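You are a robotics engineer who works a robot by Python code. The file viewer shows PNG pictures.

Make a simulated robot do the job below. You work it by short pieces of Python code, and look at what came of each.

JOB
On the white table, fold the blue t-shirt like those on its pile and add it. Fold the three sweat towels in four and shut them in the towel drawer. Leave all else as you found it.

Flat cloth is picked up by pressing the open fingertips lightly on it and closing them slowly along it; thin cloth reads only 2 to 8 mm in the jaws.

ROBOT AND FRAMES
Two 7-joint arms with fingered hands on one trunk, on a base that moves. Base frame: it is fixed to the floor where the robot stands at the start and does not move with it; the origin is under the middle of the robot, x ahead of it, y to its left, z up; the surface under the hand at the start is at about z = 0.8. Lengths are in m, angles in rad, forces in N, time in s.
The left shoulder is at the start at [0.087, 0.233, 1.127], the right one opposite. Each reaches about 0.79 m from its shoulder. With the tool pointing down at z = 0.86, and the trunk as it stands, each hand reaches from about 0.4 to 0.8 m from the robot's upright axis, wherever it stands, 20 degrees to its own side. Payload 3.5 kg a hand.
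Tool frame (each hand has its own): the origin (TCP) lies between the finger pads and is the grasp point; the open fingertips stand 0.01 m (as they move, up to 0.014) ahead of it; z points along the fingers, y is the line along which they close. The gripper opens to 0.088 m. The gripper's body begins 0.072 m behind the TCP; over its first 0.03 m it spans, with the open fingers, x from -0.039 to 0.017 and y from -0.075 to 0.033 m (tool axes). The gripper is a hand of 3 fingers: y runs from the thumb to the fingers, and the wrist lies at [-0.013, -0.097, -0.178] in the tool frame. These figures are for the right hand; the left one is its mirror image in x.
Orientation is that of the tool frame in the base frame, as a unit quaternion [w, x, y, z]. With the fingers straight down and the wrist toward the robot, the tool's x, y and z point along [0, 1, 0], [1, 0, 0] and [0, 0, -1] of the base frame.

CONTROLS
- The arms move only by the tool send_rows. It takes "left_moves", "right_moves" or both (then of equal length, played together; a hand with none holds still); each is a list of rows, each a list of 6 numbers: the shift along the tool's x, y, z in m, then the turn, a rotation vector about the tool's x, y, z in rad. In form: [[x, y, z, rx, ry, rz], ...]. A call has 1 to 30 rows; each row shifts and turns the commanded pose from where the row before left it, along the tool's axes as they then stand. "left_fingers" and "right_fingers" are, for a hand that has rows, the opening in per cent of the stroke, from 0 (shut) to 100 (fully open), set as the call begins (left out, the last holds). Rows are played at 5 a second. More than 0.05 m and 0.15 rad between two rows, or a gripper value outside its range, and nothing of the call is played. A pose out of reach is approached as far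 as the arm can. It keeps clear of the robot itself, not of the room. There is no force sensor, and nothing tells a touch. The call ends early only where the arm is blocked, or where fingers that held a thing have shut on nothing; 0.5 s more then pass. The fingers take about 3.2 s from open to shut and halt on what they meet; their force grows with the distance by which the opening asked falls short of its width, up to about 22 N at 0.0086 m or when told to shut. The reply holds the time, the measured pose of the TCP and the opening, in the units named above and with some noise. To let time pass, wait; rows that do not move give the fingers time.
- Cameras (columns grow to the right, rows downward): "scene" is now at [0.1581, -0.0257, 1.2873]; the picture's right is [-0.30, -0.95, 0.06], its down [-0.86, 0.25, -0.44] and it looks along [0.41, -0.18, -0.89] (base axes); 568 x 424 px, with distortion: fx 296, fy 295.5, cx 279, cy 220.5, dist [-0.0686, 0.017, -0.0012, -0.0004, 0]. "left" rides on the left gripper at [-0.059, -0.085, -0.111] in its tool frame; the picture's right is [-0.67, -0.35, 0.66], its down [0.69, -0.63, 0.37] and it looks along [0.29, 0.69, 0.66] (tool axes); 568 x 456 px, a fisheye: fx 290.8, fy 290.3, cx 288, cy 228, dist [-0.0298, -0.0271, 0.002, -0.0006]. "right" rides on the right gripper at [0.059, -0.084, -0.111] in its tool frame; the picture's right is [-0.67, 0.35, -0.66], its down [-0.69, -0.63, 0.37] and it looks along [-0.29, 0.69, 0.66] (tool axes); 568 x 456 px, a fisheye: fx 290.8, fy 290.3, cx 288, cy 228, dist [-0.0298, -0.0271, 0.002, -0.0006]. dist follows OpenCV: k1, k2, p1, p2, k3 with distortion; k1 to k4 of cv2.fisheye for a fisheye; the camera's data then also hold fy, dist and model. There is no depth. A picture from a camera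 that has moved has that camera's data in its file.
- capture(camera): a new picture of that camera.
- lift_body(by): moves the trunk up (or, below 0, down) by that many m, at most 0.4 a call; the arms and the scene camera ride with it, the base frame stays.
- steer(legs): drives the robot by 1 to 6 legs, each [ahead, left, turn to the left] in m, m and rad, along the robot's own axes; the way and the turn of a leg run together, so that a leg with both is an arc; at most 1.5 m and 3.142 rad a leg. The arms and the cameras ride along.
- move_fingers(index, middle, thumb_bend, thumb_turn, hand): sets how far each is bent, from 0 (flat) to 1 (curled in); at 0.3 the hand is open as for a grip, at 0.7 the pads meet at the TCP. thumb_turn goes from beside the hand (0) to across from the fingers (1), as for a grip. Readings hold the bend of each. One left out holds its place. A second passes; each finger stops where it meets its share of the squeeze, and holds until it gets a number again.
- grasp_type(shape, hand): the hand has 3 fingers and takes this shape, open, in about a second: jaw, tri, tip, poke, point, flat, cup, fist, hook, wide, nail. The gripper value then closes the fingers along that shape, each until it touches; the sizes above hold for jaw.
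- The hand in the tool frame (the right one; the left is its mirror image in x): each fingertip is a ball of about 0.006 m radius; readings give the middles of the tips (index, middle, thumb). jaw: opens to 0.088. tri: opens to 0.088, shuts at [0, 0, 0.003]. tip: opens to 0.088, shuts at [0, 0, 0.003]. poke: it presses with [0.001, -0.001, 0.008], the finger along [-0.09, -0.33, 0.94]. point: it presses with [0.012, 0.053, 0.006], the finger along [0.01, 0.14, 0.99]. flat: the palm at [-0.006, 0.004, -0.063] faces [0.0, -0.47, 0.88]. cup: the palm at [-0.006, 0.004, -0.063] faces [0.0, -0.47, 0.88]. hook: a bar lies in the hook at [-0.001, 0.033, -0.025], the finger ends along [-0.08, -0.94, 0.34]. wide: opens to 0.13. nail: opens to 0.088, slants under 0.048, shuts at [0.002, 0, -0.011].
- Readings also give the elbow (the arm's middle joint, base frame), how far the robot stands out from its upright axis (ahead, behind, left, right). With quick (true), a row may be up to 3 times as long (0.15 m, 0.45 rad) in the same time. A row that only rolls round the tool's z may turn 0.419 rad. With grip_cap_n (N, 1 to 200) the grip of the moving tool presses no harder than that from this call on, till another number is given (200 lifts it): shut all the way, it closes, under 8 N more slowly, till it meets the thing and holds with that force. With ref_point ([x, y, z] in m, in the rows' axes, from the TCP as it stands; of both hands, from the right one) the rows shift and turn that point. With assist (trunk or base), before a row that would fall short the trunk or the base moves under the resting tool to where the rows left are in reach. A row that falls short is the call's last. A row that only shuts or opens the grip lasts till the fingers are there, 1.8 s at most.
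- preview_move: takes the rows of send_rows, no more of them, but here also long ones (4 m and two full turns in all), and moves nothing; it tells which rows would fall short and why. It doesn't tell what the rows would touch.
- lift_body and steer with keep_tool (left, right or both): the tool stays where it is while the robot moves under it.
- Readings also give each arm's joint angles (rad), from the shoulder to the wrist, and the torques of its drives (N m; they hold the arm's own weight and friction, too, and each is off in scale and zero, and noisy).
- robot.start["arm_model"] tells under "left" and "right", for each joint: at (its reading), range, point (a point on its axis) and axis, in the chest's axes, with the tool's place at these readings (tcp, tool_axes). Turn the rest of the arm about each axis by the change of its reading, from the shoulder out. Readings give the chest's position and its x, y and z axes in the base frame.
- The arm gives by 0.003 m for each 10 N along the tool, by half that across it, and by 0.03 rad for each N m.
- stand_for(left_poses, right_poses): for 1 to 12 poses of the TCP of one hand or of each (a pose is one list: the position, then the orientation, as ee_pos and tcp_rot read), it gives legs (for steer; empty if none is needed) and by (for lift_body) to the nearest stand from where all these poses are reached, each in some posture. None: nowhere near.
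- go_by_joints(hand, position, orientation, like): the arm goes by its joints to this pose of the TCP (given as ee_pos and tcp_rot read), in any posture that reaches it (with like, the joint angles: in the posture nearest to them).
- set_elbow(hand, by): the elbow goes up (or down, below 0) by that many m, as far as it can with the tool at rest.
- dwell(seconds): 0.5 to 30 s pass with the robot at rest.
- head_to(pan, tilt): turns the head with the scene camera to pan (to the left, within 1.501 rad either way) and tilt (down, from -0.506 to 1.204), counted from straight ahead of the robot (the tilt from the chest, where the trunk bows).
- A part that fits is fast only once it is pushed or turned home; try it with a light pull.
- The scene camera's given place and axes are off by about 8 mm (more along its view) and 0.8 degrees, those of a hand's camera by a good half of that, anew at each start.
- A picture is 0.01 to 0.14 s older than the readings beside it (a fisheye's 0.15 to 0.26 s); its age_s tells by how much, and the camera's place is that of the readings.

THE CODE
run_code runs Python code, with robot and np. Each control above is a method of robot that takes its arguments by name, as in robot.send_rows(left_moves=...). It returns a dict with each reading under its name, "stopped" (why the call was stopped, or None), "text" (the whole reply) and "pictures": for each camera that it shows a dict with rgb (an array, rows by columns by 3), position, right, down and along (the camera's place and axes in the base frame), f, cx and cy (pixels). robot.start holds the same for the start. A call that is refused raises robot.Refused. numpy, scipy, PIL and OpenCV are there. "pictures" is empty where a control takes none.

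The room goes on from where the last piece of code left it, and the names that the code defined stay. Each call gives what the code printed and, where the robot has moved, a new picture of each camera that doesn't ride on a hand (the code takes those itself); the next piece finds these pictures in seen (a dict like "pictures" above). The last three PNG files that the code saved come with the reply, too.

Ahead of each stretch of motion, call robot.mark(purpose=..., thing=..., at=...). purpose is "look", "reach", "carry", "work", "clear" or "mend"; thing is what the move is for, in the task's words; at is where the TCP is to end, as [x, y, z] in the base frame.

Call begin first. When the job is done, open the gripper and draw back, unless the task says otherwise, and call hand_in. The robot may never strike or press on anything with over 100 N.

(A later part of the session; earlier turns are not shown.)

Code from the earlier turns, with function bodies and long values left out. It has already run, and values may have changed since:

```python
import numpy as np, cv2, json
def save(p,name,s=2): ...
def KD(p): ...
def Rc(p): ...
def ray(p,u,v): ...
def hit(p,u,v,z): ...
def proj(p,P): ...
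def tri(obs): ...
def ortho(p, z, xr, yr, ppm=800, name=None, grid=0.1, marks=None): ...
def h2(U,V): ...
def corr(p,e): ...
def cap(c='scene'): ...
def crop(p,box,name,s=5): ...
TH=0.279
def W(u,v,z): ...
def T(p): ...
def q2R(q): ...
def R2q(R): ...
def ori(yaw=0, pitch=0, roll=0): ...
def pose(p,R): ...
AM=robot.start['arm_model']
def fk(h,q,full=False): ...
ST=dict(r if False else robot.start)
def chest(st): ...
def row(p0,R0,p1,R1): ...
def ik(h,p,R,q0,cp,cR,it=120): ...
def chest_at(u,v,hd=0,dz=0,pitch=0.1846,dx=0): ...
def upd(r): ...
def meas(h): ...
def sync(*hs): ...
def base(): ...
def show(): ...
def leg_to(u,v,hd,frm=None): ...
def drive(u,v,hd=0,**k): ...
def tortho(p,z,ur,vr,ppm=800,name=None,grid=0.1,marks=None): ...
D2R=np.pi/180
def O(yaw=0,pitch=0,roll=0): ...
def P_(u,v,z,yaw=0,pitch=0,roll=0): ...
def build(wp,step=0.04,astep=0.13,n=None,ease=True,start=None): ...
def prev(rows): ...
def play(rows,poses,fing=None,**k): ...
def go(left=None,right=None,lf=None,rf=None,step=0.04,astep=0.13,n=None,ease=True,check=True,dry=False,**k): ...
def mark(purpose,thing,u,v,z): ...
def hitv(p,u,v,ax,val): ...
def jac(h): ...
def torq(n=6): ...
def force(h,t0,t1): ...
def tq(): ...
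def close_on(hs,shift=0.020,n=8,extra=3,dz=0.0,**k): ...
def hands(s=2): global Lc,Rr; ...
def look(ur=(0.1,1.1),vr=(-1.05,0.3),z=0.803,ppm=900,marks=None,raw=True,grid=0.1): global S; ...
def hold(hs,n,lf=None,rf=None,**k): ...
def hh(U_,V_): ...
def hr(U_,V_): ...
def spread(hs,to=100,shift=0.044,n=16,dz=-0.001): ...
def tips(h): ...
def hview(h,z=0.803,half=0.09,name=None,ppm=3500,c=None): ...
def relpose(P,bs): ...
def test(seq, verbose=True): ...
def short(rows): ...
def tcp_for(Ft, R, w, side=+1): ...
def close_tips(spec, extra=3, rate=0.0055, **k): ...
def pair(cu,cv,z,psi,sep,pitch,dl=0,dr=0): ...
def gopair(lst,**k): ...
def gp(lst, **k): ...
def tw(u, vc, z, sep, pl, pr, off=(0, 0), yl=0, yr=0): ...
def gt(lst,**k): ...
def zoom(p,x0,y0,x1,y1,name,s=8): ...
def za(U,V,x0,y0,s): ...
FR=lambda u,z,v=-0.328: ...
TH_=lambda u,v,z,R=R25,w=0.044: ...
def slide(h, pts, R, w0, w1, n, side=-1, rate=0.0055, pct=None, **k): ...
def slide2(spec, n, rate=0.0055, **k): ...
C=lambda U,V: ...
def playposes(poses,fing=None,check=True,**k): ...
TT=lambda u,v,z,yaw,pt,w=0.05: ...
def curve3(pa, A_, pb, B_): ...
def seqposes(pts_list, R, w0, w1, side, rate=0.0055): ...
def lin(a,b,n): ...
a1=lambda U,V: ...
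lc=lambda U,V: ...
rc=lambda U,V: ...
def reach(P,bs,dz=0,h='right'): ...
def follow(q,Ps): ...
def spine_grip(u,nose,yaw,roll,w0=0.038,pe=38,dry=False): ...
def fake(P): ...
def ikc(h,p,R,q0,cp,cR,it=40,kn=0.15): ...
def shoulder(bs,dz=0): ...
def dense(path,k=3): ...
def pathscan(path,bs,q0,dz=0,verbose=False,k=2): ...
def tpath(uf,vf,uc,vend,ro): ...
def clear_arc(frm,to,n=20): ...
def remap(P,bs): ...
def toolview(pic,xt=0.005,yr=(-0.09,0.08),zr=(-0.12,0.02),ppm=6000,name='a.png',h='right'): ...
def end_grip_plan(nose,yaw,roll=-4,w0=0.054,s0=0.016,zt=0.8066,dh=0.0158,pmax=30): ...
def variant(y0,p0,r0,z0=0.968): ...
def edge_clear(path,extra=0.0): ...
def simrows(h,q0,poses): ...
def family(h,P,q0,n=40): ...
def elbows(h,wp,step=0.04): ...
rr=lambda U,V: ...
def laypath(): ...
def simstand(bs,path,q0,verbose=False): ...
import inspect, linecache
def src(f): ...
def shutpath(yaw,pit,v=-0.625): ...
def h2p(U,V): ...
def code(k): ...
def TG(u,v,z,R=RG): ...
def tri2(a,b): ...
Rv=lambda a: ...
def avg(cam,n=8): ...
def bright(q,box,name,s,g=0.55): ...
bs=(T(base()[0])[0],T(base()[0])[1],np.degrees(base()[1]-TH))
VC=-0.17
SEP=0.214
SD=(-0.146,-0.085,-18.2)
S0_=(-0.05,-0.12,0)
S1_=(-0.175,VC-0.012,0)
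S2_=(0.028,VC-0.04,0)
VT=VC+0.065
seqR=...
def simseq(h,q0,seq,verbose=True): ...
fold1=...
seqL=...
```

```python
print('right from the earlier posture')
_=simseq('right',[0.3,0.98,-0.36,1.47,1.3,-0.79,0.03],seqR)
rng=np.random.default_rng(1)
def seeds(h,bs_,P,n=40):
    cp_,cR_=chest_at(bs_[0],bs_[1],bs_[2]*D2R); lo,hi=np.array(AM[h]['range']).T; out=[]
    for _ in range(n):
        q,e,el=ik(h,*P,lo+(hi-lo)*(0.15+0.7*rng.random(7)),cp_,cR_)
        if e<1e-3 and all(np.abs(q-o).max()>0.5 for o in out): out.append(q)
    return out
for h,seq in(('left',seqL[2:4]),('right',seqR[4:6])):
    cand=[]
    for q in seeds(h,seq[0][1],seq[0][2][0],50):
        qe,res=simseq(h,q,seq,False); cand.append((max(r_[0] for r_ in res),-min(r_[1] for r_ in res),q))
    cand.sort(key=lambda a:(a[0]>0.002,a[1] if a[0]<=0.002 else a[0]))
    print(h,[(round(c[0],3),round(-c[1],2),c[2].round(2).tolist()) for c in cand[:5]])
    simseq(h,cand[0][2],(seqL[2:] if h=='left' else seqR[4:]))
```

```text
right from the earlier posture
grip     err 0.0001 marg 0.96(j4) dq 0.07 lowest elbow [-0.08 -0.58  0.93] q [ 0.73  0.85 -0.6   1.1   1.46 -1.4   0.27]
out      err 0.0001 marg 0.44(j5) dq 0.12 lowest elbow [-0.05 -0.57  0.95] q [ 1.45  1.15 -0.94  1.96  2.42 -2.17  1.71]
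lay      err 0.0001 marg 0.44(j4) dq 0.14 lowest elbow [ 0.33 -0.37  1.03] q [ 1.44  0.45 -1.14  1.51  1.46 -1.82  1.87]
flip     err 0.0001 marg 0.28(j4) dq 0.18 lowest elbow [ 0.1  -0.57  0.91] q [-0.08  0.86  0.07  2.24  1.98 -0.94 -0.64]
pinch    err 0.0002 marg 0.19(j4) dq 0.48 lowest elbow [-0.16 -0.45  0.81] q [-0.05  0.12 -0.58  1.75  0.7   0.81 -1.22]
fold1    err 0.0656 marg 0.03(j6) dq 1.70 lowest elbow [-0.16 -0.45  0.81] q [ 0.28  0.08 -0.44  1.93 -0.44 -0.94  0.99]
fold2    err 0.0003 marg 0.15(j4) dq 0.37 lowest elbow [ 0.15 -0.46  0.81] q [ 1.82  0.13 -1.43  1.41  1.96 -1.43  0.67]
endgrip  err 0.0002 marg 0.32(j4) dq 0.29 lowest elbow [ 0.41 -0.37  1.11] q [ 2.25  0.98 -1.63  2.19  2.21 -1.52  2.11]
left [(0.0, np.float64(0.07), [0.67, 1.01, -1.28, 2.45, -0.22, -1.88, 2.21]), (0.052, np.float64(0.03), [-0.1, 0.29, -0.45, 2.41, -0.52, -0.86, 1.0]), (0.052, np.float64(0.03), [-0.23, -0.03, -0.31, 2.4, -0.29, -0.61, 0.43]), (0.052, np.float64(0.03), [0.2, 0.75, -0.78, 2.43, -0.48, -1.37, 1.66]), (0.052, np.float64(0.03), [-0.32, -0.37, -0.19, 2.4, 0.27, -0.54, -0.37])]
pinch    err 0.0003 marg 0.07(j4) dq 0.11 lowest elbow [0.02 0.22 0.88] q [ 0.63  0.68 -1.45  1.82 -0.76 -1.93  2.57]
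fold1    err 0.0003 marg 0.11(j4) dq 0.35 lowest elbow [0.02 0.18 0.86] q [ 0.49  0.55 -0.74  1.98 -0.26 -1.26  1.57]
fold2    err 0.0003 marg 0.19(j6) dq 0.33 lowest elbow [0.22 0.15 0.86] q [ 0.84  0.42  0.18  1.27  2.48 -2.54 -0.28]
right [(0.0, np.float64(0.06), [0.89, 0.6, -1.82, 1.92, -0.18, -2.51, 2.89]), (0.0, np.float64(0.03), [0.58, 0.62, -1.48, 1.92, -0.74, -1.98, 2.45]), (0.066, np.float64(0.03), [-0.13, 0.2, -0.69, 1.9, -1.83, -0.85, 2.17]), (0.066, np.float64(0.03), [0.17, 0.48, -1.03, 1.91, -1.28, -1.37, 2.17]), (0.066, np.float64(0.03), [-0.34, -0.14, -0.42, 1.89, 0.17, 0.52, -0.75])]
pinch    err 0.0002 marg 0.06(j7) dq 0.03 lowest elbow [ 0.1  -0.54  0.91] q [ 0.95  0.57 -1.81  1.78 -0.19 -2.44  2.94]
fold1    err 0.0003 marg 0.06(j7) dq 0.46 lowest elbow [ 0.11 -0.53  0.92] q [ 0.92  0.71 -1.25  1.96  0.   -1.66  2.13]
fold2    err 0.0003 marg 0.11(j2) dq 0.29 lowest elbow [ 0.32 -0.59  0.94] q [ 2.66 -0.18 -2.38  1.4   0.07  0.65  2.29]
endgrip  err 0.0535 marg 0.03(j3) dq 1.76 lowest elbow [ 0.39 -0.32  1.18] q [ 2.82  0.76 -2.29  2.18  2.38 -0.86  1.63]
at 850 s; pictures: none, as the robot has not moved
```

```python
fold1=[(0.283,VC,0.85,SEP,44,44),(0.32,VC,0.96,SEP,22,22),(0.33,VC,1.12,SEP,5,5),(0.315,VC,1.24,SEP,0,0),(0.298,VC,1.205,SEP,0,0),(0.48,VC,1.135,SEP,6,6),(0.618,VC,1.012,SEP,12,12),(0.483,VC,0.985,SEP,20,20),(0.374,VC,0.828,SEP,42,42),(0.345,VC,0.838,SEP,42,42),(0.335,VC,0.90,SEP,20,20)]
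for h,i in(('left',0),('right',1)):
    sg=1 if h=='left' else -1
    seq=[('pinch',S1_,[P_(0.27,VC+sg*0.107,0.85,0,40),P_(0.283,VC+sg*0.107,0.80,0,46)]),('fold1',S1_,[tw(*a)[i] for a in fold1])]+([seqL[-1]] if h=='left' else seqR[-2:])
    cand=[]
    for q in seeds(h,seq[0][1],seq[0][2][0],60):
        qe,res=simseq(h,q,seq,False); cand.append((max(r_[0] for r_ in res),-min(r_[1] for r_ in res),q))
    cand.sort(key=lambda a:(a[0]>0.002,a[1] if a[0]<=0.002 else a[0]))
    print(h,[(round(c[0],3),round(float(-c[1]),2),c[2].round(2).tolist()) for c in cand[:6]])
    simseq(h,cand[0][2],seq)
    if h=='left': seqL2=seq
    else: seqR2=seq
print('continuous right'); _=simseq('right',[0.3,0.98,-0.36,1.47,1.3,-0.79,0.03],seqR[:4]+seqR2)
```

```text
left [(0.0, 0.1, [0.98, 0.88, -1.51, 2.36, 0.22, -2.12, 2.45]), (0.0, 0.03, [1.38, 0.83, -1.91, 2.36, 0.57, -2.39, 2.97]), (0.052, 0.03, [-0.25, -0.37, -0.32, 2.31, -0.13, -0.71, 0.03]), (0.052, 0.03, [-0.11, -0.04, -0.43, 2.32, -0.34, -0.91, 0.62]), (0.052, 0.03, [0.28, 0.55, -0.79, 2.34, -0.27, -1.48, 1.5]), (0.115, 0.03, [-0.2, -0.27, -0.35, 2.31, 2.53, 0.76, 2.97])]
pinch    err 0.0000 marg 0.15(j4) dq 0.04 lowest elbow [0.11 0.22 0.96] q [ 0.96  0.81 -1.64  2.14 -0.01 -2.06  2.57]
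fold1    err 0.0003 marg 0.10(j4) dq 0.35 lowest elbow [0.08 0.23 0.93] q [ 0.89  0.78 -0.82  2.25  0.79 -1.95  1.85]
fold2    err 0.0002 marg 0.24(j5) dq 0.22 lowest elbow [0.34 0.12 0.93] q [ 0.84  0.66 -0.16  1.27  2.52 -2.09 -0.6 ]
right [(0.0, 0.1, [0.99, 0.76, -1.49, 2.31, 0.27, -2.2, 2.45]), (0.054, 0.03, [1.35, 0.73, -1.84, 2.31, 0.65, -2.46, 2.97]), (0.066, 0.03, [0.08, 0.18, -0.64, 2.28, -0.44, -1.2, 1.08]), (0.066, 0.03, [0.4, 0.53, -0.92, 2.3, -0.24, -1.64, 1.63]), (0.066, 0.03, [-0.2, -0.29, -0.44, 2.27, -0.39, -0.75, 0.34]), (0.243, 0.03, [1.57, 0.65, -2.05, 2.31, 0.91, -2.57, -2.97])]
pinch    err 0.0000 marg 0.20(j4) dq 0.04 lowest elbow [ 0.12 -0.56  0.94] q [ 0.97  0.71 -1.63  2.1   0.05 -2.12  2.57]
fold1    err 0.0003 marg 0.15(j4) dq 0.46 lowest elbow [ 0.07 -0.56  0.9 ] q [ 0.8   0.55 -0.71  2.2   0.7  -2.05  1.71]
fold2    err 0.0003 marg 0.10(j4) dq 0.44 lowest elbow [ 0.3  -0.56  0.91] q [ 2.    0.14 -1.62  1.42  2.09 -1.2   0.57]
endgrip  err 0.0002 marg 0.33(j4) dq 0.28 lowest elbow [ 0.4  -0.35  1.15] q [ 2.57  0.91 -2.    2.19  2.24 -1.16  1.89]
continuous right
grip     err 0.0001 marg 0.96(j4) dq 0.07 lowest elbow [-0.08 -0.58  0.93] q [ 0.73  0.85 -0.6   1.1   1.46 -1.4   0.27]
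out      err 0.0001 marg 0.44(j5) dq 0.12 lowest elbow [-0.05 -0.57  0.95] q [ 1.45  1.15 -0.94  1.96  2.42 -2.17  1.71]
lay      err 0.0001 marg 0.44(j4) dq 0.14 lowest elbow [ 0.33 -0.37  1.03] q [ 1.44  0.45 -1.14  1.51  1.46 -1.82  1.87]
flip     err 0.0001 marg 0.28(j4) dq 0.18 lowest elbow [ 0.1  -0.57  0.91] q [-0.08  0.86  0.07  2.24  1.98 -0.94 -0.64]
pinch    err 0.0003 marg 0.03(j2) dq 0.44 lowest elbow [-0.18 -0.44  0.81] q [-0.26 -0.35 -0.33  2.05 -0.49 -0.3   0.21]
fold1    err 0.0655 marg 0.03(j6) dq 0.46 lowest elbow [-0.07 -0.43  0.81] q [ 0.45 -0.22 -0.23  2.18  0.13 -1.78  0.7 ]
fold2    err 0.0003 marg 0.13(j4) dq 0.28 lowest elbow [ 0.14 -0.49  0.81] q [ 1.32 -0.11 -0.86  1.4   1.68 -2.21  0.84]
endgrip  err 0.0002 marg 0.28(j6) dq 0.28 lowest elbow [ 0.38 -0.39  0.98] q [ 1.58  0.77 -0.86  2.18  2.48 -2.5   2.69]
at 850 s; pictures: none, as the robot has not moved
```

```python
def rel(bs_,x,y,z,yaw,pit):
    c,s=np.cos(bs_[2]*D2R),np.sin(bs_[2]*D2R); return P_(bs_[0]+c*x-s*y,bs_[1]+s*x+c*y,z,yaw+bs_[2],pit)
cp,cR=chest(ST)
def jpath(h,q0,q1,n=10):
    out=[]
    for t in np.linspace(0,1,n):
        pt,Rt,ps,ax=fk(h,np.array(q0)*(1-t)+np.array(q1)*t,True); out.append(np.r_[T(cp+cR@pt),T(cp+cR@ps[3])])
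    return np.round(out,2)
for park in((0.48,0.33,1.0,0,10),(0.46,0.38,1.02,10,10)):
    P=rel(SD,*park)
    q,e,el=ik('left',*P,[1.5,0.9,-1.2,2.2,1.3,-2.2,2.3],cp,cR); print(T(P[0]).round(3),q.round(2),round(e,4),T(el).round(2))
    print(jpath('left',ST['left_joint angles'],q).T)
    seq=[('pinch',S1_,[P_(0.30,VC+0.27,0.90,0,25),P_(0.27,VC+0.107,0.85,0,40),P_(0.283,VC+0.107,0.80,0,46)])]+seqL2[1:]
    simseq('left',q,seq)
```

```text
[0.413 0.079 1.   ] [ 1.14  1.84 -0.92  2.28  1.35 -1.04  1.38] 0.0001 [0.14 0.37 1.2 ]
[[ 0.23  0.2   0.19  0.2   0.21  0.24  0.28  0.33  0.37  0.41]
 [-0.24 -0.25 -0.24 -0.23 -0.2  -0.17 -0.12 -0.06  0.    0.08]
 [ 0.92  0.95  0.97  0.98  0.99  0.98  0.98  0.97  0.98  1.  ]
 [ 0.28  0.29  0.29  0.28  0.27  0.25  0.23  0.2   0.17  0.14]
 [ 0.09  0.13  0.16  0.2   0.24  0.28  0.31  0.33  0.36  0.37]
 [ 1.27  1.24  1.22  1.2   1.18  1.17  1.17  1.17  1.18  1.2 ]]
pinch    err 0.0003 marg 0.03(j4) dq 0.17 lowest elbow [0.05 0.23 0.91] q [ 0.7   0.79 -1.36  2.14 -0.25 -1.81  2.26]
fold1    err 0.0003 marg 0.11(j4) dq 0.35 lowest elbow [0.05 0.14 0.86] q [ 0.61  0.39 -0.46  2.23  0.57 -1.98  1.35]
fold2    err 0.0003 marg 0.17(j6) dq 0.22 lowest elbow [0.25 0.11 0.86] q [ 0.84  0.41  0.19  1.27  2.49 -2.56 -0.27]
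[0.41  0.132 1.02 ] [ 1.13  2.01 -0.93  2.29  1.41 -1.04  1.44] 0.0 [0.1  0.38 1.23]
[[ 0.23  0.21  0.2   0.21  0.23  0.27  0.3   0.34  0.38  0.41]
 [-0.24 -0.25 -0.24 -0.22 -0.19 -0.14 -0.09 -0.03  0.05  0.13]
 [ 0.92  0.95  0.97  0.99  0.99  0.99  0.98  0.98  0.99  1.02]
 [ 0.28  0.29  0.29  0.28  0.26  0.24  0.21  0.17  0.14  0.1 ]
 [ 0.09  0.13  0.18  0.22  0.26  0.3   0.33  0.35  0.37  0.38]
 [ 1.27  1.24  1.22  1.2   1.19  1.18  1.18  1.19  1.21  1.23]]
pinch    err 0.0002 marg 0.03(j4) dq 0.19 lowest elbow [0.06 0.23 0.92] q [ 0.73  0.8  -1.4   2.14 -0.22 -1.84  2.3 ]
fold1    err 0.0003 marg 0.10(j4) dq 0.35 lowest elbow [0.01 0.2  0.87] q [ 0.63  0.44 -0.49  2.23  0.6  -1.98  1.41]
fold2    err 0.0003 marg 0.22(j6) dq 0.22 lowest elbow [0.26 0.12 0.87] q [ 0.84  0.43  0.16  1.27  2.48 -2.5  -0.31]
at 850 s; pictures: none, as the robot has not moved
```

```python
P=rel(SD,0.48,0.33,1.0,0,10)
mark('mend','orange sweat towel',*T(P[0]))
r=upd(robot.go_by_joints(hand='left',position=P[0].tolist(),orientation=list(map(float,R2q(P[1]))),like=[1.14,1.84,-0.92,2.28,1.35,-1.04,1.38])); sync('left'); print(r['stopped'])
mark('mend','orange sweat towel',0.213,-0.62,0.669)
r=upd(robot.set_elbow(hand='right',by=-0.19)); sync('right'); print(r['stopped']); show()
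cp,cR=chest(ST)
VO=-0.62
down,PR=end_grip_plan((0.266,VO),0,w0=0.054,s0=0.013,zt=0.6508,dh=0.0148)
pre=[P_(0.205,VO,0.735,0,2),P_(0.233,VO,0.69,0,0),P_(0.234,VO,0.669,0,0)]
sl=[P_(0.211,VO,0.669,0,0)]
over=[P_(0.219,VO,0.686,0,2),P_(0.244,VO,0.686,0,0,-2),P_(0.248,VO,0.673,0,-7,-4),down[1]]
print(edge_clear(pre+sl+over+[PR[-1]],0.018)); print(T(down[1][0]),T(PR[-1][0]))
print(elbows('right',pre+sl+over+[PR[-1]],0.03)); go(right=pre+sl+over+[PR[-1]],dry=True)
```

```text
None
None
t 853.1 base [-0.146 -0.085] -0.318 chest [-0.124 -0.094  1.115] pitch 0.183
  left [0.4132 0.0783 1.0004] cmd [0.4139 0.0784 1.0003] w 0.0332 z [ 0.16 -0.05 -0.99] y [ 0.94 -0.3   0.17] elb [0.14 0.37 1.2 ] q [ 1.13  1.85 -0.91  2.29  1.37 -1.05  1.38]
  right [ 0.1605 -0.6093  0.7956] cmd [ 0.1605 -0.6093  0.7956] w 0.0839 z [ 0.1  -0.01 -0.99] y [ 0.99 -0.05  0.1 ] elb [-0.13 -0.63  1.19] q [ 1.75  1.66 -2.37  1.97  2.72  0.25 -1.09]
[0.087 0.073 0.061 0.05  0.039 0.035 0.031 0.027 0.023 0.026 0.029 0.032 0.035 0.039 0.044 0.048 0.053 0.049 0.045 0.042 0.039 0.032 0.026 0.021 0.016 0.016
 0.016 0.017 0.017 0.018 0.019 0.02  0.022 0.022 0.022 0.022 0.023]
[ 0.2475 -0.6198  0.6611] [ 0.2238 -0.6198  0.6688]
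(array([1.18, 1.17, 1.15, 1.13, 1.11, 1.08, 1.08, 1.09, 1.1 , 1.1 , 1.1 , 1.1 , 1.1 , 1.1 ]), array([1.91, 1.83, 1.72, 1.61, 1.49, 1.39, 1.44, 1.47, 1.39, 1.29, 1.19, 1.13, 1.09, 1.09]), array([ 0.23,  0.2 ,  0.15,  0.11,  0.08,  0.05,  0.08,  0.1 ,  0.09,  0.02, -0.13, -0.29, -0.43, -0.49]), 0.0003)
12 every row is in reach
at 853 s; pictures: scene
```

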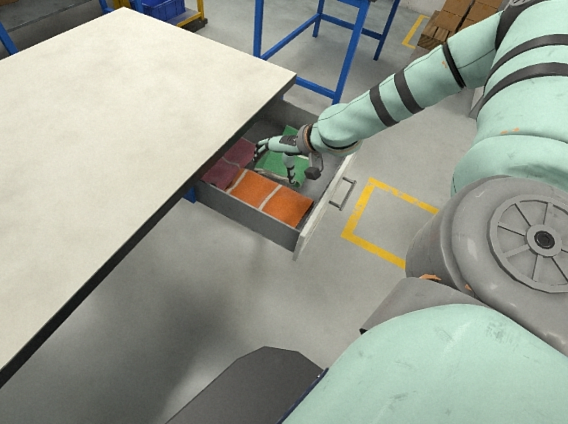

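```python
print(r['text'][:200])
cp,cR=chest(ST)
out=[P_(0.205,VO,0.70,0,-34),P_(0.175,VO,0.76,0,-35),P_(0.16,VO,0.87,2,-35),P_(0.165,-0.56,0.97,0,-36),P_(0.20,-0.40,0.99,-8,-36)]
go(right=pre+sl+over+[PR[-1]]+out,step=0.049,astep=0.148,ease=False,dry=True)
for tgt in (P_(0.17,-0.62,0.80,0,2),):
    for seed in([0.2,1.3,-0.2,1.9,1.4,-0.6,0.2],[0.9,1.6,-1.2,1.95,1.2,-0.2,0.4]):
        q,e,el=ik('right',*tgt,seed,cp,cR); print(q.round(2),round(e,4),T(el).round(2)); print(jpath('right',ST['right_joint angles'],q).T)
```

```text
time: 853.1
left_ee_pos: [0.3756, 0.1891, 1.0004]
left_tcp_rot: [0.061, 0.717, 0.692, 0.06]
left_gripper_width: 0.0332
left_shape: jaw
left_bend: [0.54, 0.54, 0.54, 1.0]
left_fingertips: [[-0.005, 0.0
22 every row is in reach
[ 0.18  1.38 -0.28  1.85  1.43 -0.79  0.32] 0.0 [-0.21 -0.62  1.04]
[[ 0.16  0.18  0.19  0.2   0.2   0.2   0.2   0.2   0.19  0.17]
 [-0.61 -0.57 -0.54 -0.51 -0.5  -0.5  -0.51 -0.53 -0.57 -0.62]
 [ 0.8   0.8   0.8   0.8   0.8   0.8   0.8   0.79  0.8   0.8 ]
 [-0.13 -0.13 -0.12 -0.12 -0.13 -0.13 -0.15 -0.17 -0.19 -0.21]
 [-0.63 -0.63 -0.63 -0.64 -0.64 -0.64 -0.64 -0.63 -0.63 -0.62]
 [ 1.19  1.18  1.16  1.14  1.12  1.1   1.08  1.07  1.05  1.04]]
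[ 0.86  1.68 -1.25  1.88  1.31 -0.34  0.49] 0.0002 [-0.17 -0.64  1.14]
[[ 0.16  0.17  0.17  0.18  0.18  0.18  0.17  0.17  0.17  0.17]
 [-0.61 -0.59 -0.58 -0.57 -0.57 -0.57 -0.58 -0.59 -0.6  -0.62]
 [ 0.8   0.8   0.8   0.8   0.8   0.8   0.8   0.8   0.8   0.8 ]
 [-0.13 -0.13 -0.14 -0.14 -0.14 -0.15 -0.15 -0.16 -0.16 -0.17]
 [-0.63 -0.63 -0.63 -0.63 -0.63 -0.64 -0.64 -0.64 -0.64 -0.64]
 [ 1.19  1.18  1.18  1.17  1.16  1.16  1.15  1.15  1.14  1.14]]
at 853 s; pictures: scene
```

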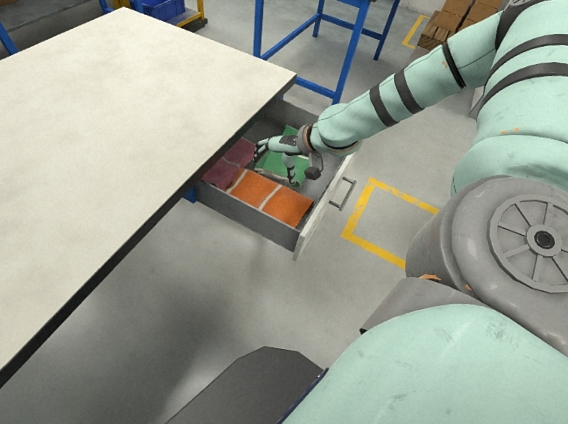

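```python
mark('mend','orange sweat towel',*T(PR[-1][0]))
r=go(right=pre,step=0.022,rf=0.055/0.088*100)
print(np.round(tips('right'),4))
r=go(right=sl,n=3,ease=False)
p=cap('scene'); tortho(p,0.668,(0.02,0.34),(-0.75,-0.52),2400,'o1.png',0.02)
r=go(right=over[:2],step=0.013,ease=False)
show(); print(np.round(tips('right'),4))
pr=cap('right'); save(pr,'r.png')
p=cap('scene'); crop(p,(200,130,330,250),'c3.png',7)
```

```text
[[ 0.2675 -0.614   0.6669]
 [ 0.268  -0.6294  0.6667]
 [ 0.1989 -0.621   0.6666]]
t 858.2 base [-0.146 -0.085] -0.318 chest [-0.124 -0.094  1.116] pitch 0.183
  left [0.4131 0.0786 1.    ] cmd [0.4139 0.0784 1.0003] w 0.0332 z [ 0.16 -0.05 -0.99] y [ 0.94 -0.31  0.17] elb [0.14 0.37 1.2 ] q [ 1.13  1.85 -0.91  2.29  1.36 -1.05  1.38]
  right [ 0.2445 -0.6207  0.6855] cmd [ 0.244 -0.62   0.686] w 0.056 z [-0.   -0.04 -1.  ] y [ 1.  0. -0.] elb [-0.02 -0.61  1.1 ] q [ 1.42  1.18 -2.15  1.42  2.52  0.12 -0.7 ]
[[ 0.2775 -0.616   0.6818]
 [ 0.2771 -0.6309  0.6812]
 [ 0.2108 -0.6214  0.6825]]
at 858 s; pictures: scene, o1.png, r.png, c3.png
```

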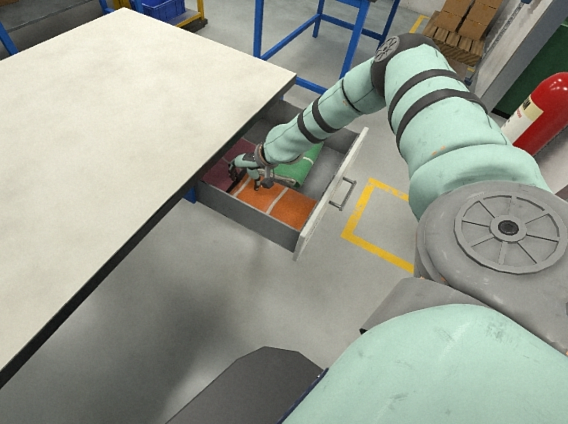

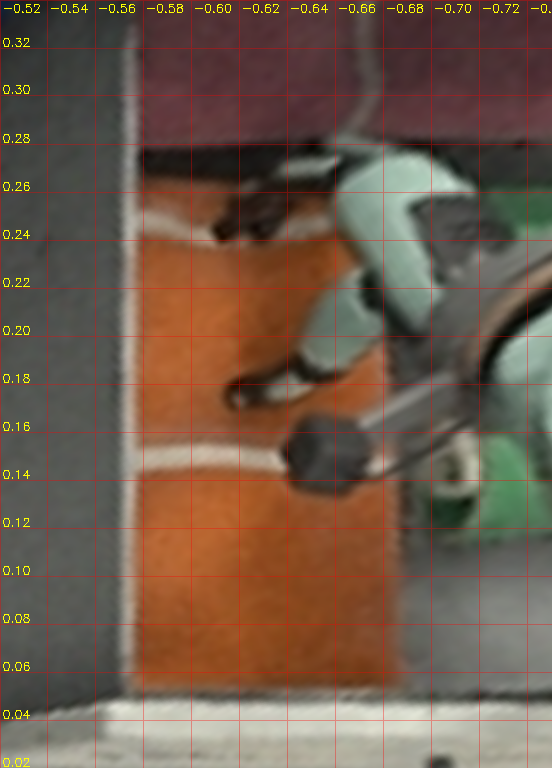

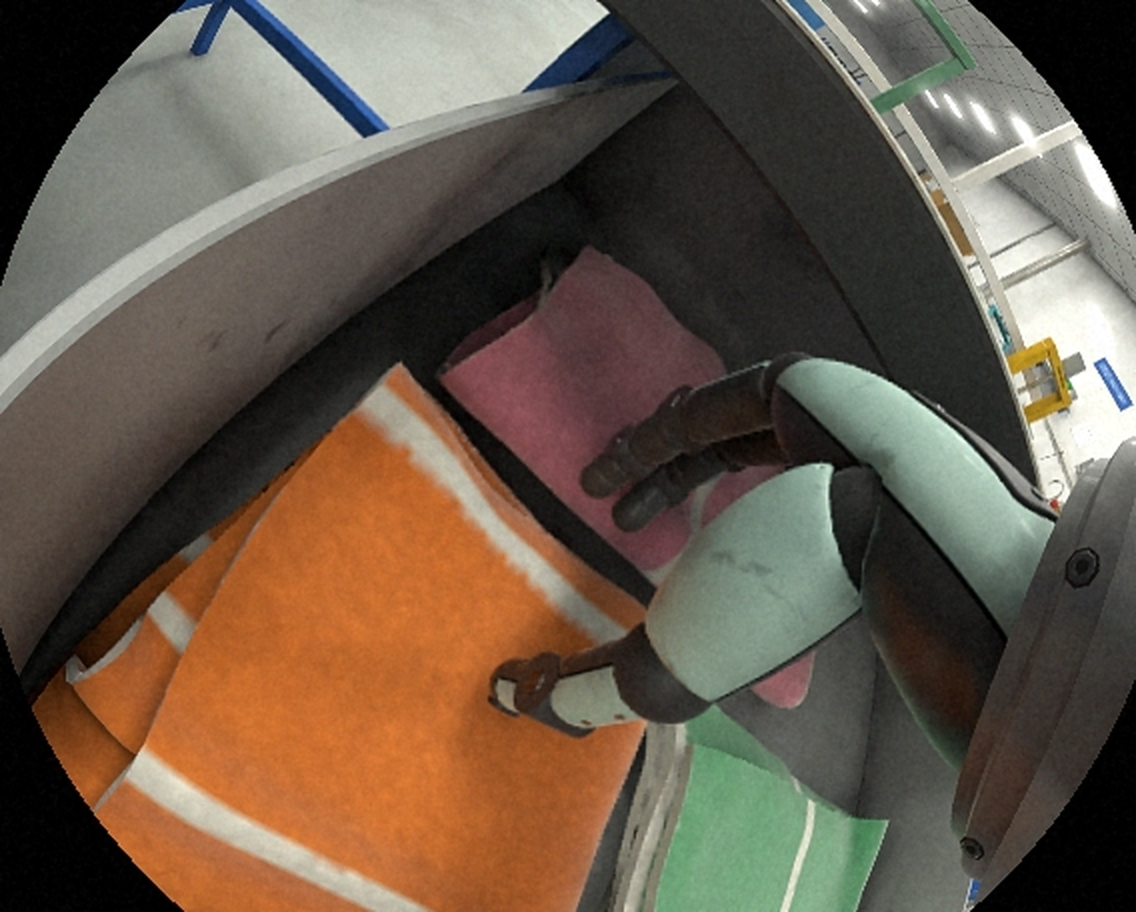

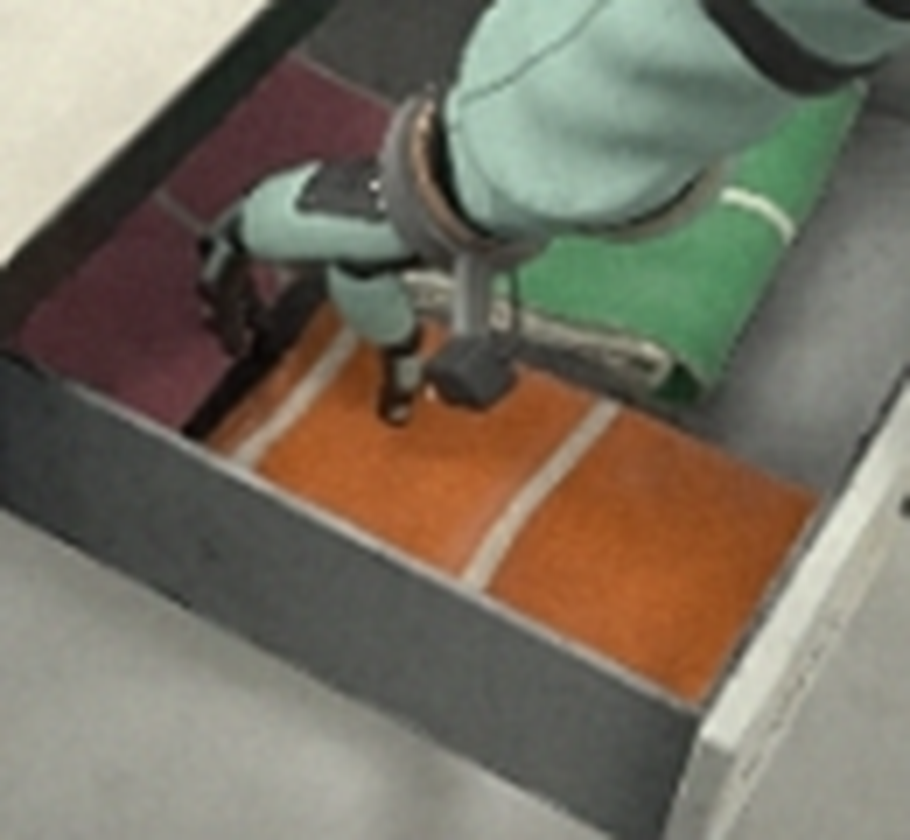

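```python
down,PR=end_grip_plan((0.266,VO),0,w0=0.055,s0=0.009,zt=0.6512,dh=0.0148)
t0=tq()
r=go(right=[P_(0.244,VO,0.673,0,-6,-4),down[1]],n=5,ease=False)
print(np.round(tips('right'),4),force('right',t0,tq()))
pr=cap('right'); save(pr,'r0.png')
if not r['stopped'] and tips('right')[0][2]<0.656:
    r=playposes({'right':PR},{'right':0},grip_cap_n=14)
print(ST['right_fingertips'],np.round(tips('right'),4)); show()
pr=cap('right'); save(pr,'r.png')
p=cap('scene'); crop(p,(200,130,330,250),'c3.png',7)
```

```text
[[ 0.2765 -0.6151  0.6525]
 [ 0.2776 -0.6305  0.6521]
 [ 0.2104 -0.6205  0.6676]] [-0.1606 -0.5846  4.4781]
[[0.0061, 0.0031, 0.004], [-0.0074, 0.004, 0.0041], [-0.0015, -0.019, 0.0031]] [[ 0.2195 -0.6149  0.663 ]
 [ 0.2207 -0.6284  0.6633]
 [ 0.2011 -0.6225  0.6754]]
t 862.8 base [-0.146 -0.085] -0.318 chest [-0.123 -0.094  1.114] pitch 0.184
  left [0.4133 0.0787 1.0003] cmd [0.4139 0.0784 1.0003] w 0.0332 z [ 0.16 -0.05 -0.99] y [ 0.94 -0.3   0.17] elb [0.14 0.37 1.2 ] q [ 1.13  1.85 -0.91  2.29  1.37 -1.05  1.38]
  right [ 0.219  -0.6207  0.6684] cmd [ 0.2187 -0.6198  0.6692] w 0.0018 z [-0.5  -0.07 -0.86] y [ 0.86  0.   -0.5 ] elb [ 0.05 -0.57  1.1 ] q [ 1.54  0.94 -2.32  1.15  2.34 -0.56  0.  ]
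at 863 s; pictures: scene, r0.png, r.png, c3.png
```

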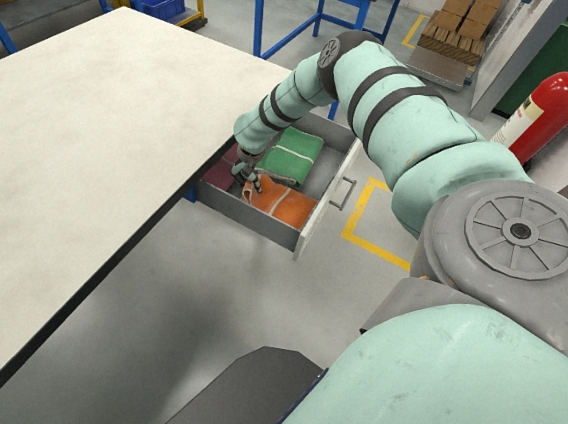

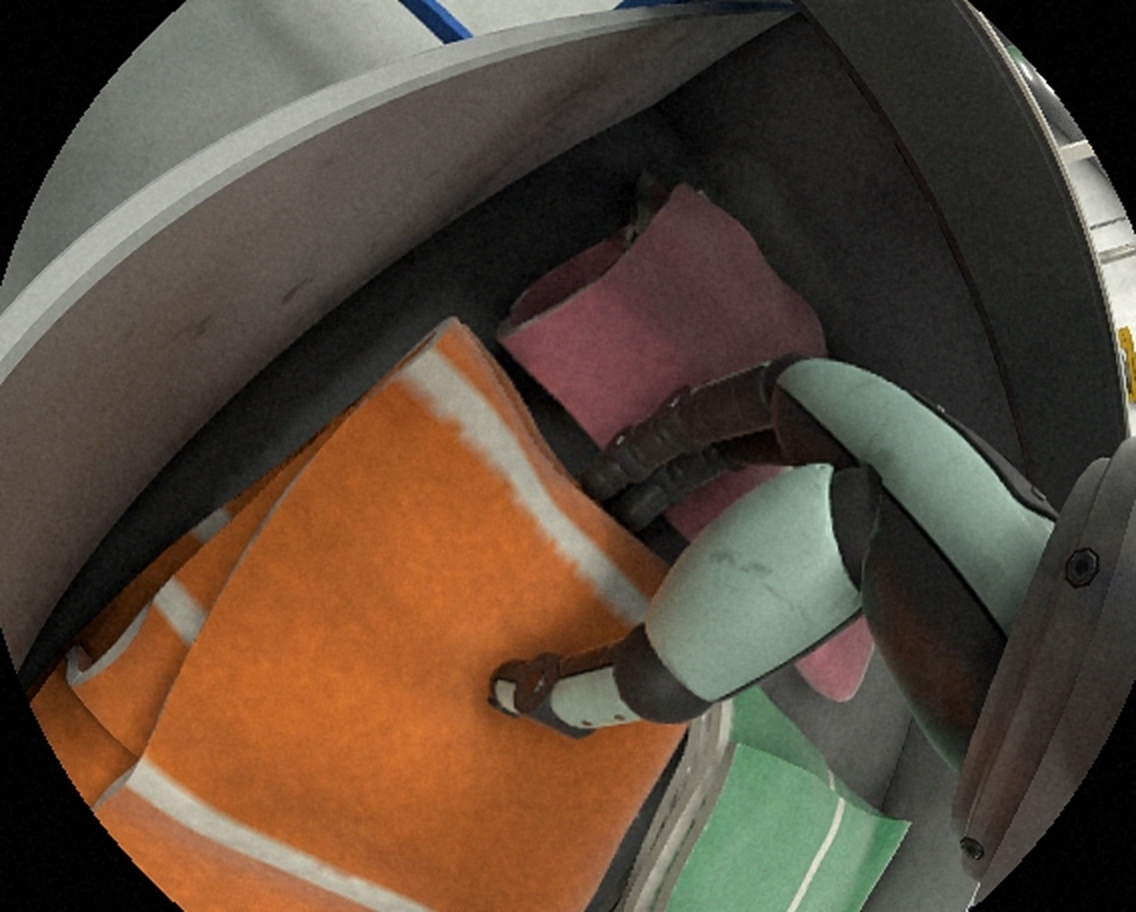

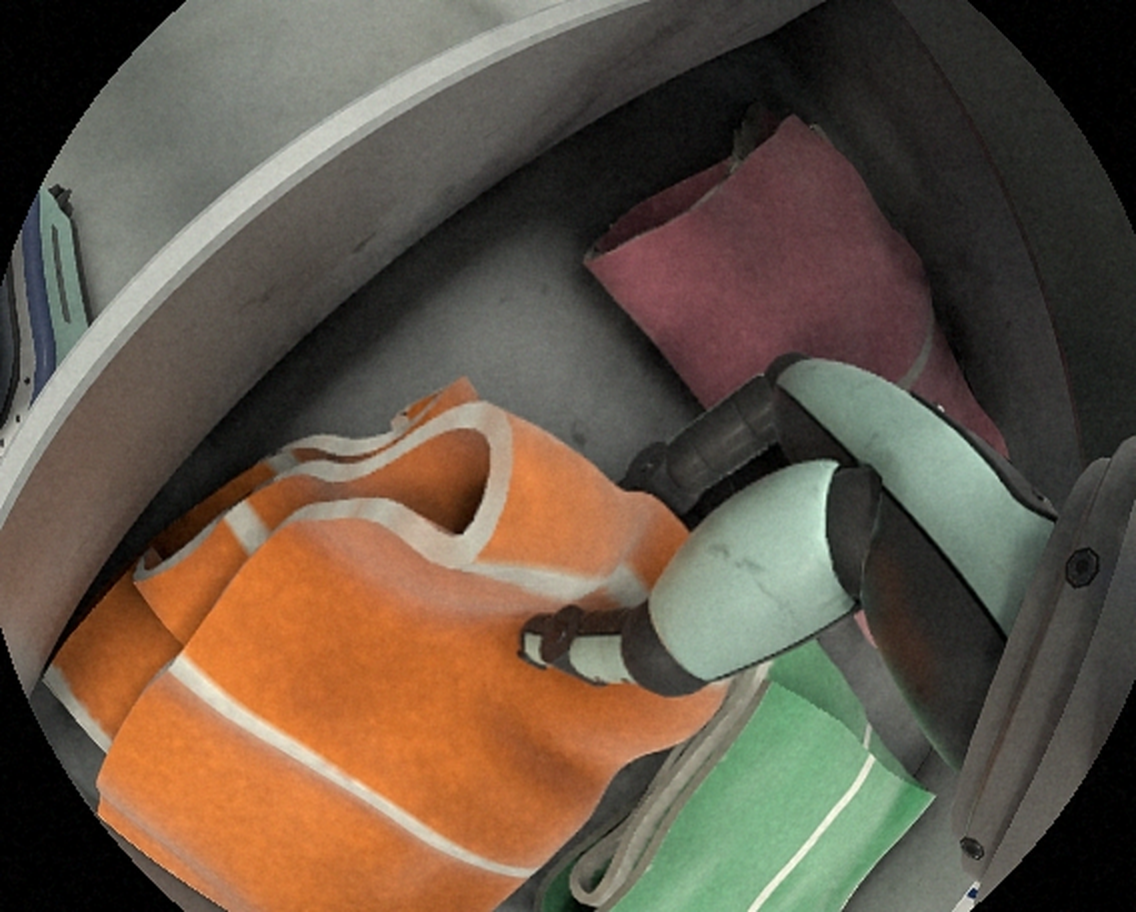

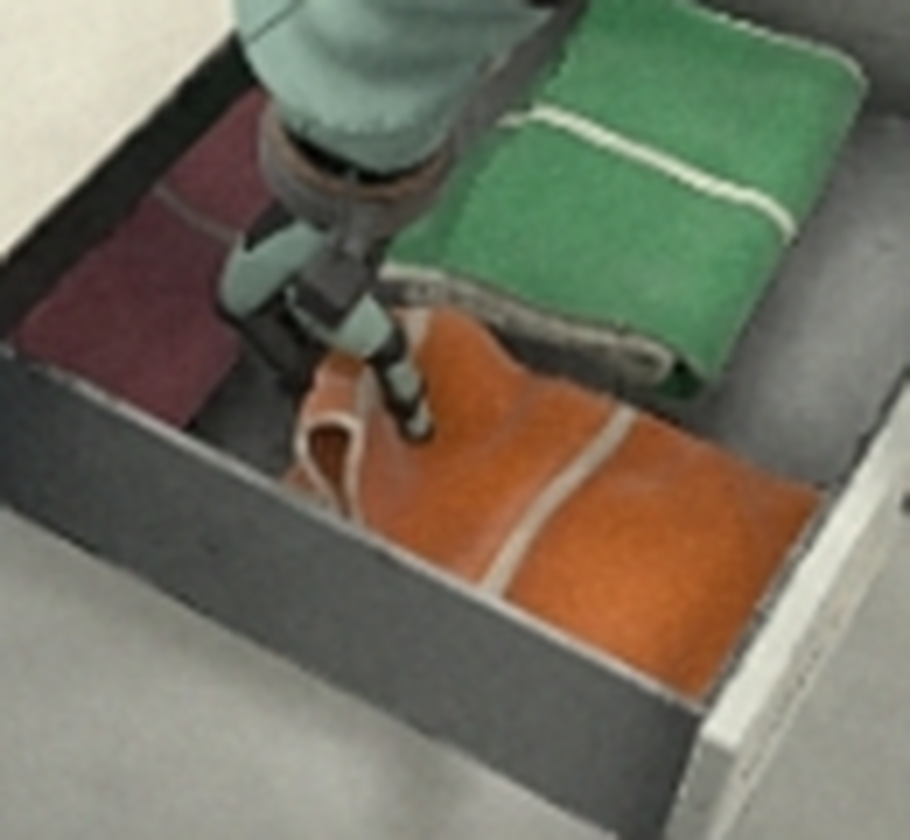

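```python
S0_=(-0.11,-0.17,0); VT=VC+0.068
Pc=rel(SD,0.365,VT+0.17,0.965,0,-34); print(T(Pc[0]))
out=[P_(0.20,VO,0.705,0,-34),P_(0.175,VO,0.765,0,-35),P_(0.16,VO,0.87,0,-35),P_(0.165,-0.56,0.97,-3,-35),P_(0.19,-0.36,0.985,-10,-34),Pc]
cp,cR=chest(ST); print(edge_clear(out[:3])); print(elbows('right',out,0.035))
print(clear_arc(SD,S0_))
if go(right=out,step=0.03,dry=True):
    mark('mend','orange sweat towel',0.456,VT,0.826)
    r=go(right=out,step=0.03)
    print(ST['right_fingertips'])
    if not r['stopped']:
        r=drive(S0_[0],S0_[1],0)
        r=upd(robot.head_to(pan=0.0,tilt=0.92))
show()
p=cap('scene'); save(p,'s.png'); pl=cap('left'); save(pl,'l.png')
```

```text
[ 0.222  -0.1344  0.965 ]
[0.027 0.027 0.027 0.029 0.031 0.034 0.038 0.044 0.051 0.057 0.072 0.091 0.11 ]
(array([1.1 , 1.12, 1.15, 1.18, 1.21, 1.23, 1.24, 1.26, 1.28, 1.29, 1.3 , 1.31, 1.32, 1.33, 1.34, 1.35, 1.36, 1.36, 1.36, 1.36, 1.36, 1.35, 1.35, 1.35]), array([1.16, 1.21, 1.35, 1.45, 1.53, 1.59, 1.62, 1.65, 1.71, 1.76, 1.82, 1.88, 1.93, 1.98, 2.01, 2.03, 2.03, 2.02, 2.  , 1.96, 1.91, 1.85, 1.79, 1.75]), array([-0.61, -0.71, -0.72, -0.75, -0.81, -0.88, -0.97, -1.07, -1.16, -1.22, -1.22, -1.19, -1.15, -1.1 , -1.05, -1.01, -0.97, -0.95, -0.92, -0.91, -0.91,
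       -0.91, -0.92, -0.93]), 0.0002)
(array([ 0.049, -0.079,  0.318]), array([0.235, 0.234, 0.234, 0.233, 0.23 , 0.227, 0.223, 0.219, 0.216, 0.212, 0.209, 0.206, 0.202, 0.199, 0.196, 0.193, 0.19 , 0.187, 0.184, 0.182, 0.179]))
28 every row is in reach
[[0.0057, 0.0016, 0.0038], [-0.0119, 0.0028, 0.0035], [-0.0039, -0.0188, 0.0027]]
t 872.9 base [-0.118 -0.169] -0.003 chest [-0.086 -0.17   1.115] pitch 0.184
  left [0.3699 0.1606 0.9997] cmd [0.3706 0.1597 0.9997] w 0.0332 z [ 0.17  0.   -0.99] y [ 0.99 -0.    0.17] elb [0.02 0.35 1.2 ] q [ 1.13  1.85 -0.91  2.29  1.37 -1.06  1.38]
  right [ 0.2545 -0.1039  0.9651] cmd [ 0.2552 -0.1047  0.9649] w 0.0 z [-0.56 -0.01 -0.83] y [ 0.83  0.   -0.56] elb [ 0.21 -0.36  1.32] q [ 2.42  0.46 -1.93  1.78  2.5  -1.13  1.75]
at 873 s; pictures: scene, s.png, l.png
```

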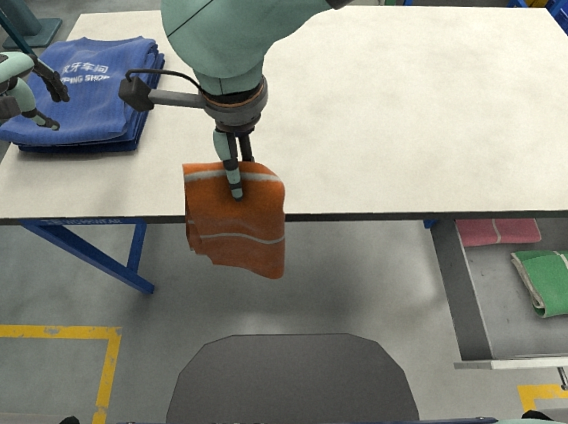

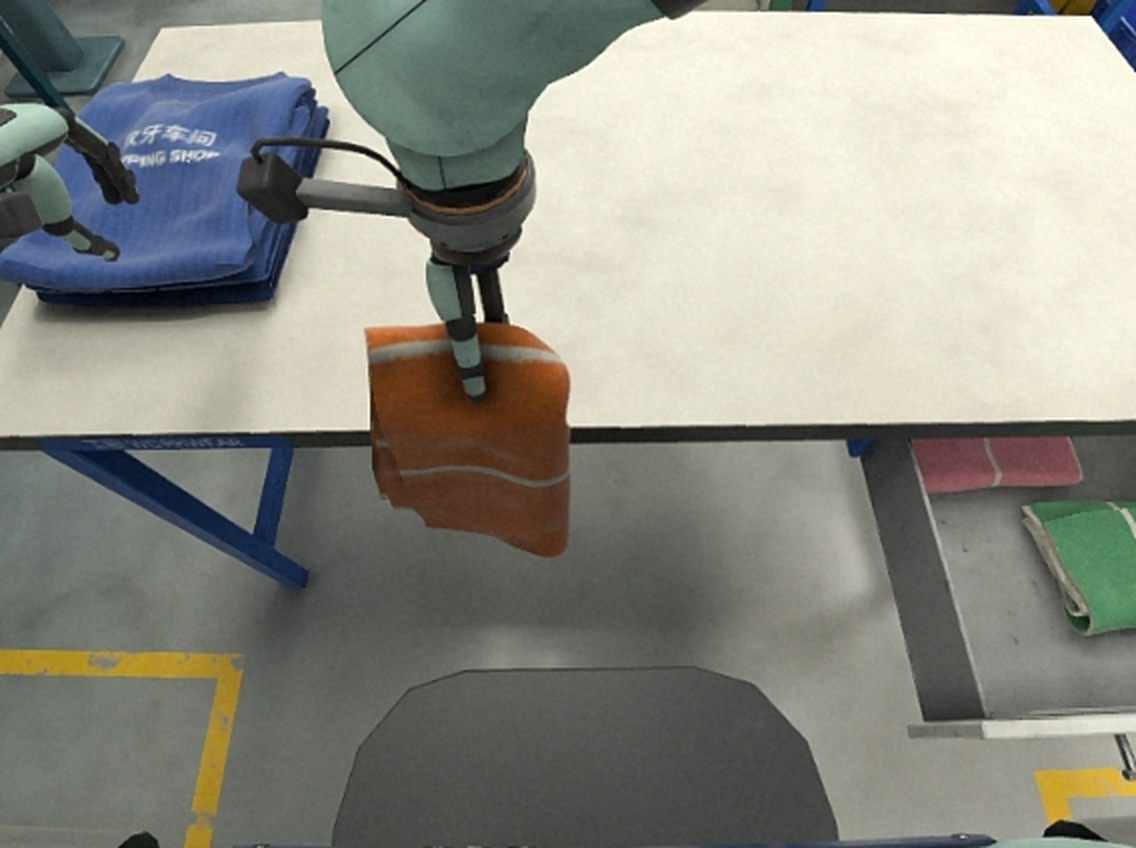

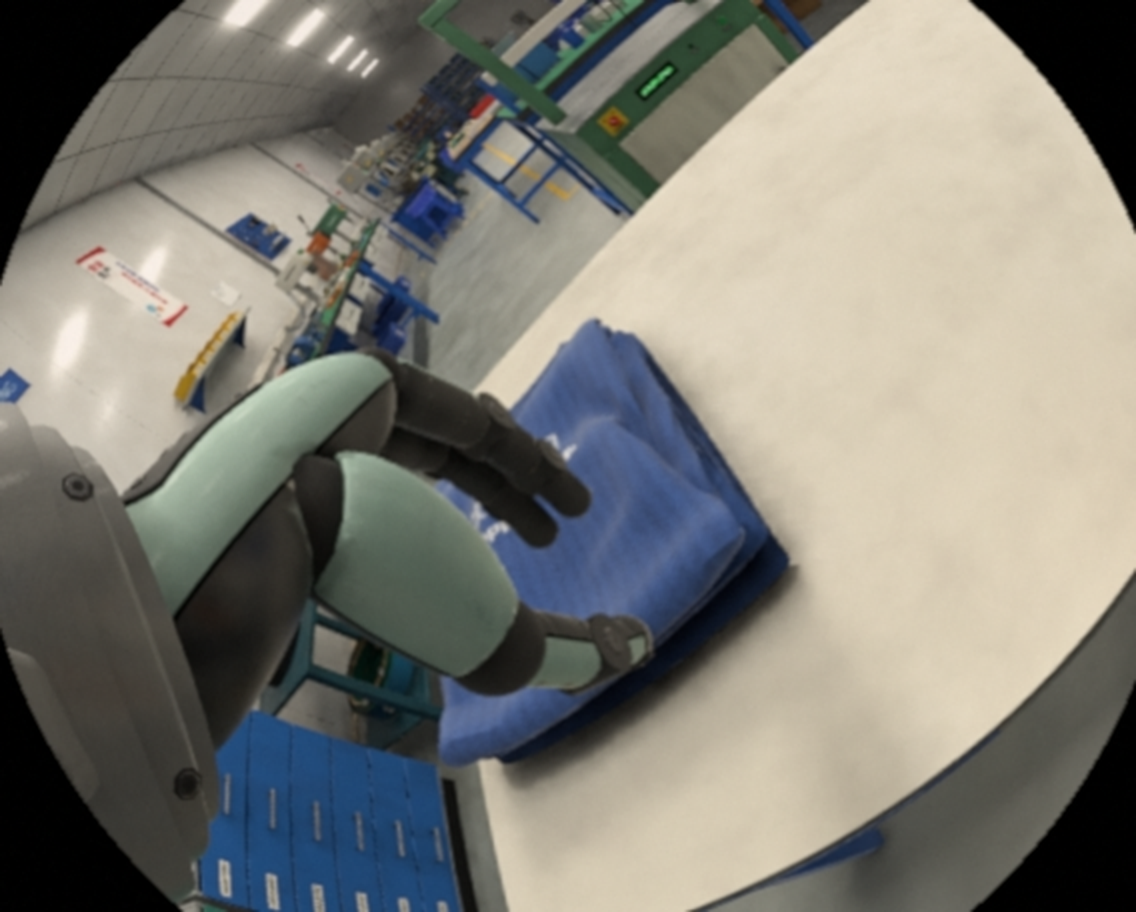

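```python
VT=-0.104
lay=[P_(0.325,VT,0.92,0,-34),P_(0.39,VT,0.868,0,-32),P_(0.425,VT,0.842,0,-30)]
cp,cR=chest(ST); print(elbows('right',lay,0.022))
r=go(right=lay,step=0.022)
p=cap('scene'); tortho(p,0.803,(0.2,0.55),(-0.35,0.1),2200,'o1.png',0.05)
pr=cap('right'); save(pr,'r.png'); show()
```

```text
(array([1.31, 1.3 , 1.29, 1.27, 1.26, 1.24, 1.23, 1.21, 1.2 , 1.18, 1.17, 1.16]), array([1.74, 1.69, 1.63, 1.56, 1.49, 1.43, 1.35, 1.27, 1.19, 1.1 , 1.02, 0.97]), array([-1.13, -1.14, -1.15, -1.16, -1.17, -1.17, -1.17, -1.18, -1.19, -1.19, -1.2 , -1.2 ]), 0.0002)
t 875.9 base [-0.118 -0.169] -0.003 chest [-0.086 -0.17   1.114] pitch 0.185
  left [0.3697 0.1608 0.9994] cmd [0.3706 0.1597 0.9997] w 0.0332 z [ 0.17  0.   -0.99] y [ 0.99 -0.    0.17] elb [0.02 0.35 1.2 ] q [ 1.13  1.85 -0.91  2.3   1.37 -1.06  1.38]
  right [ 0.4251 -0.1034  0.8419] cmd [ 0.425 -0.104  0.842] w 0.0 z [-0.5  -0.   -0.87] y [ 0.87  0.   -0.5 ] elb [ 0.26 -0.33  1.16] q [ 1.95  0.22 -1.94  1.    2.34 -1.23  1.4 ]
at 877 s; pictures: scene, o1.png, r.png
```

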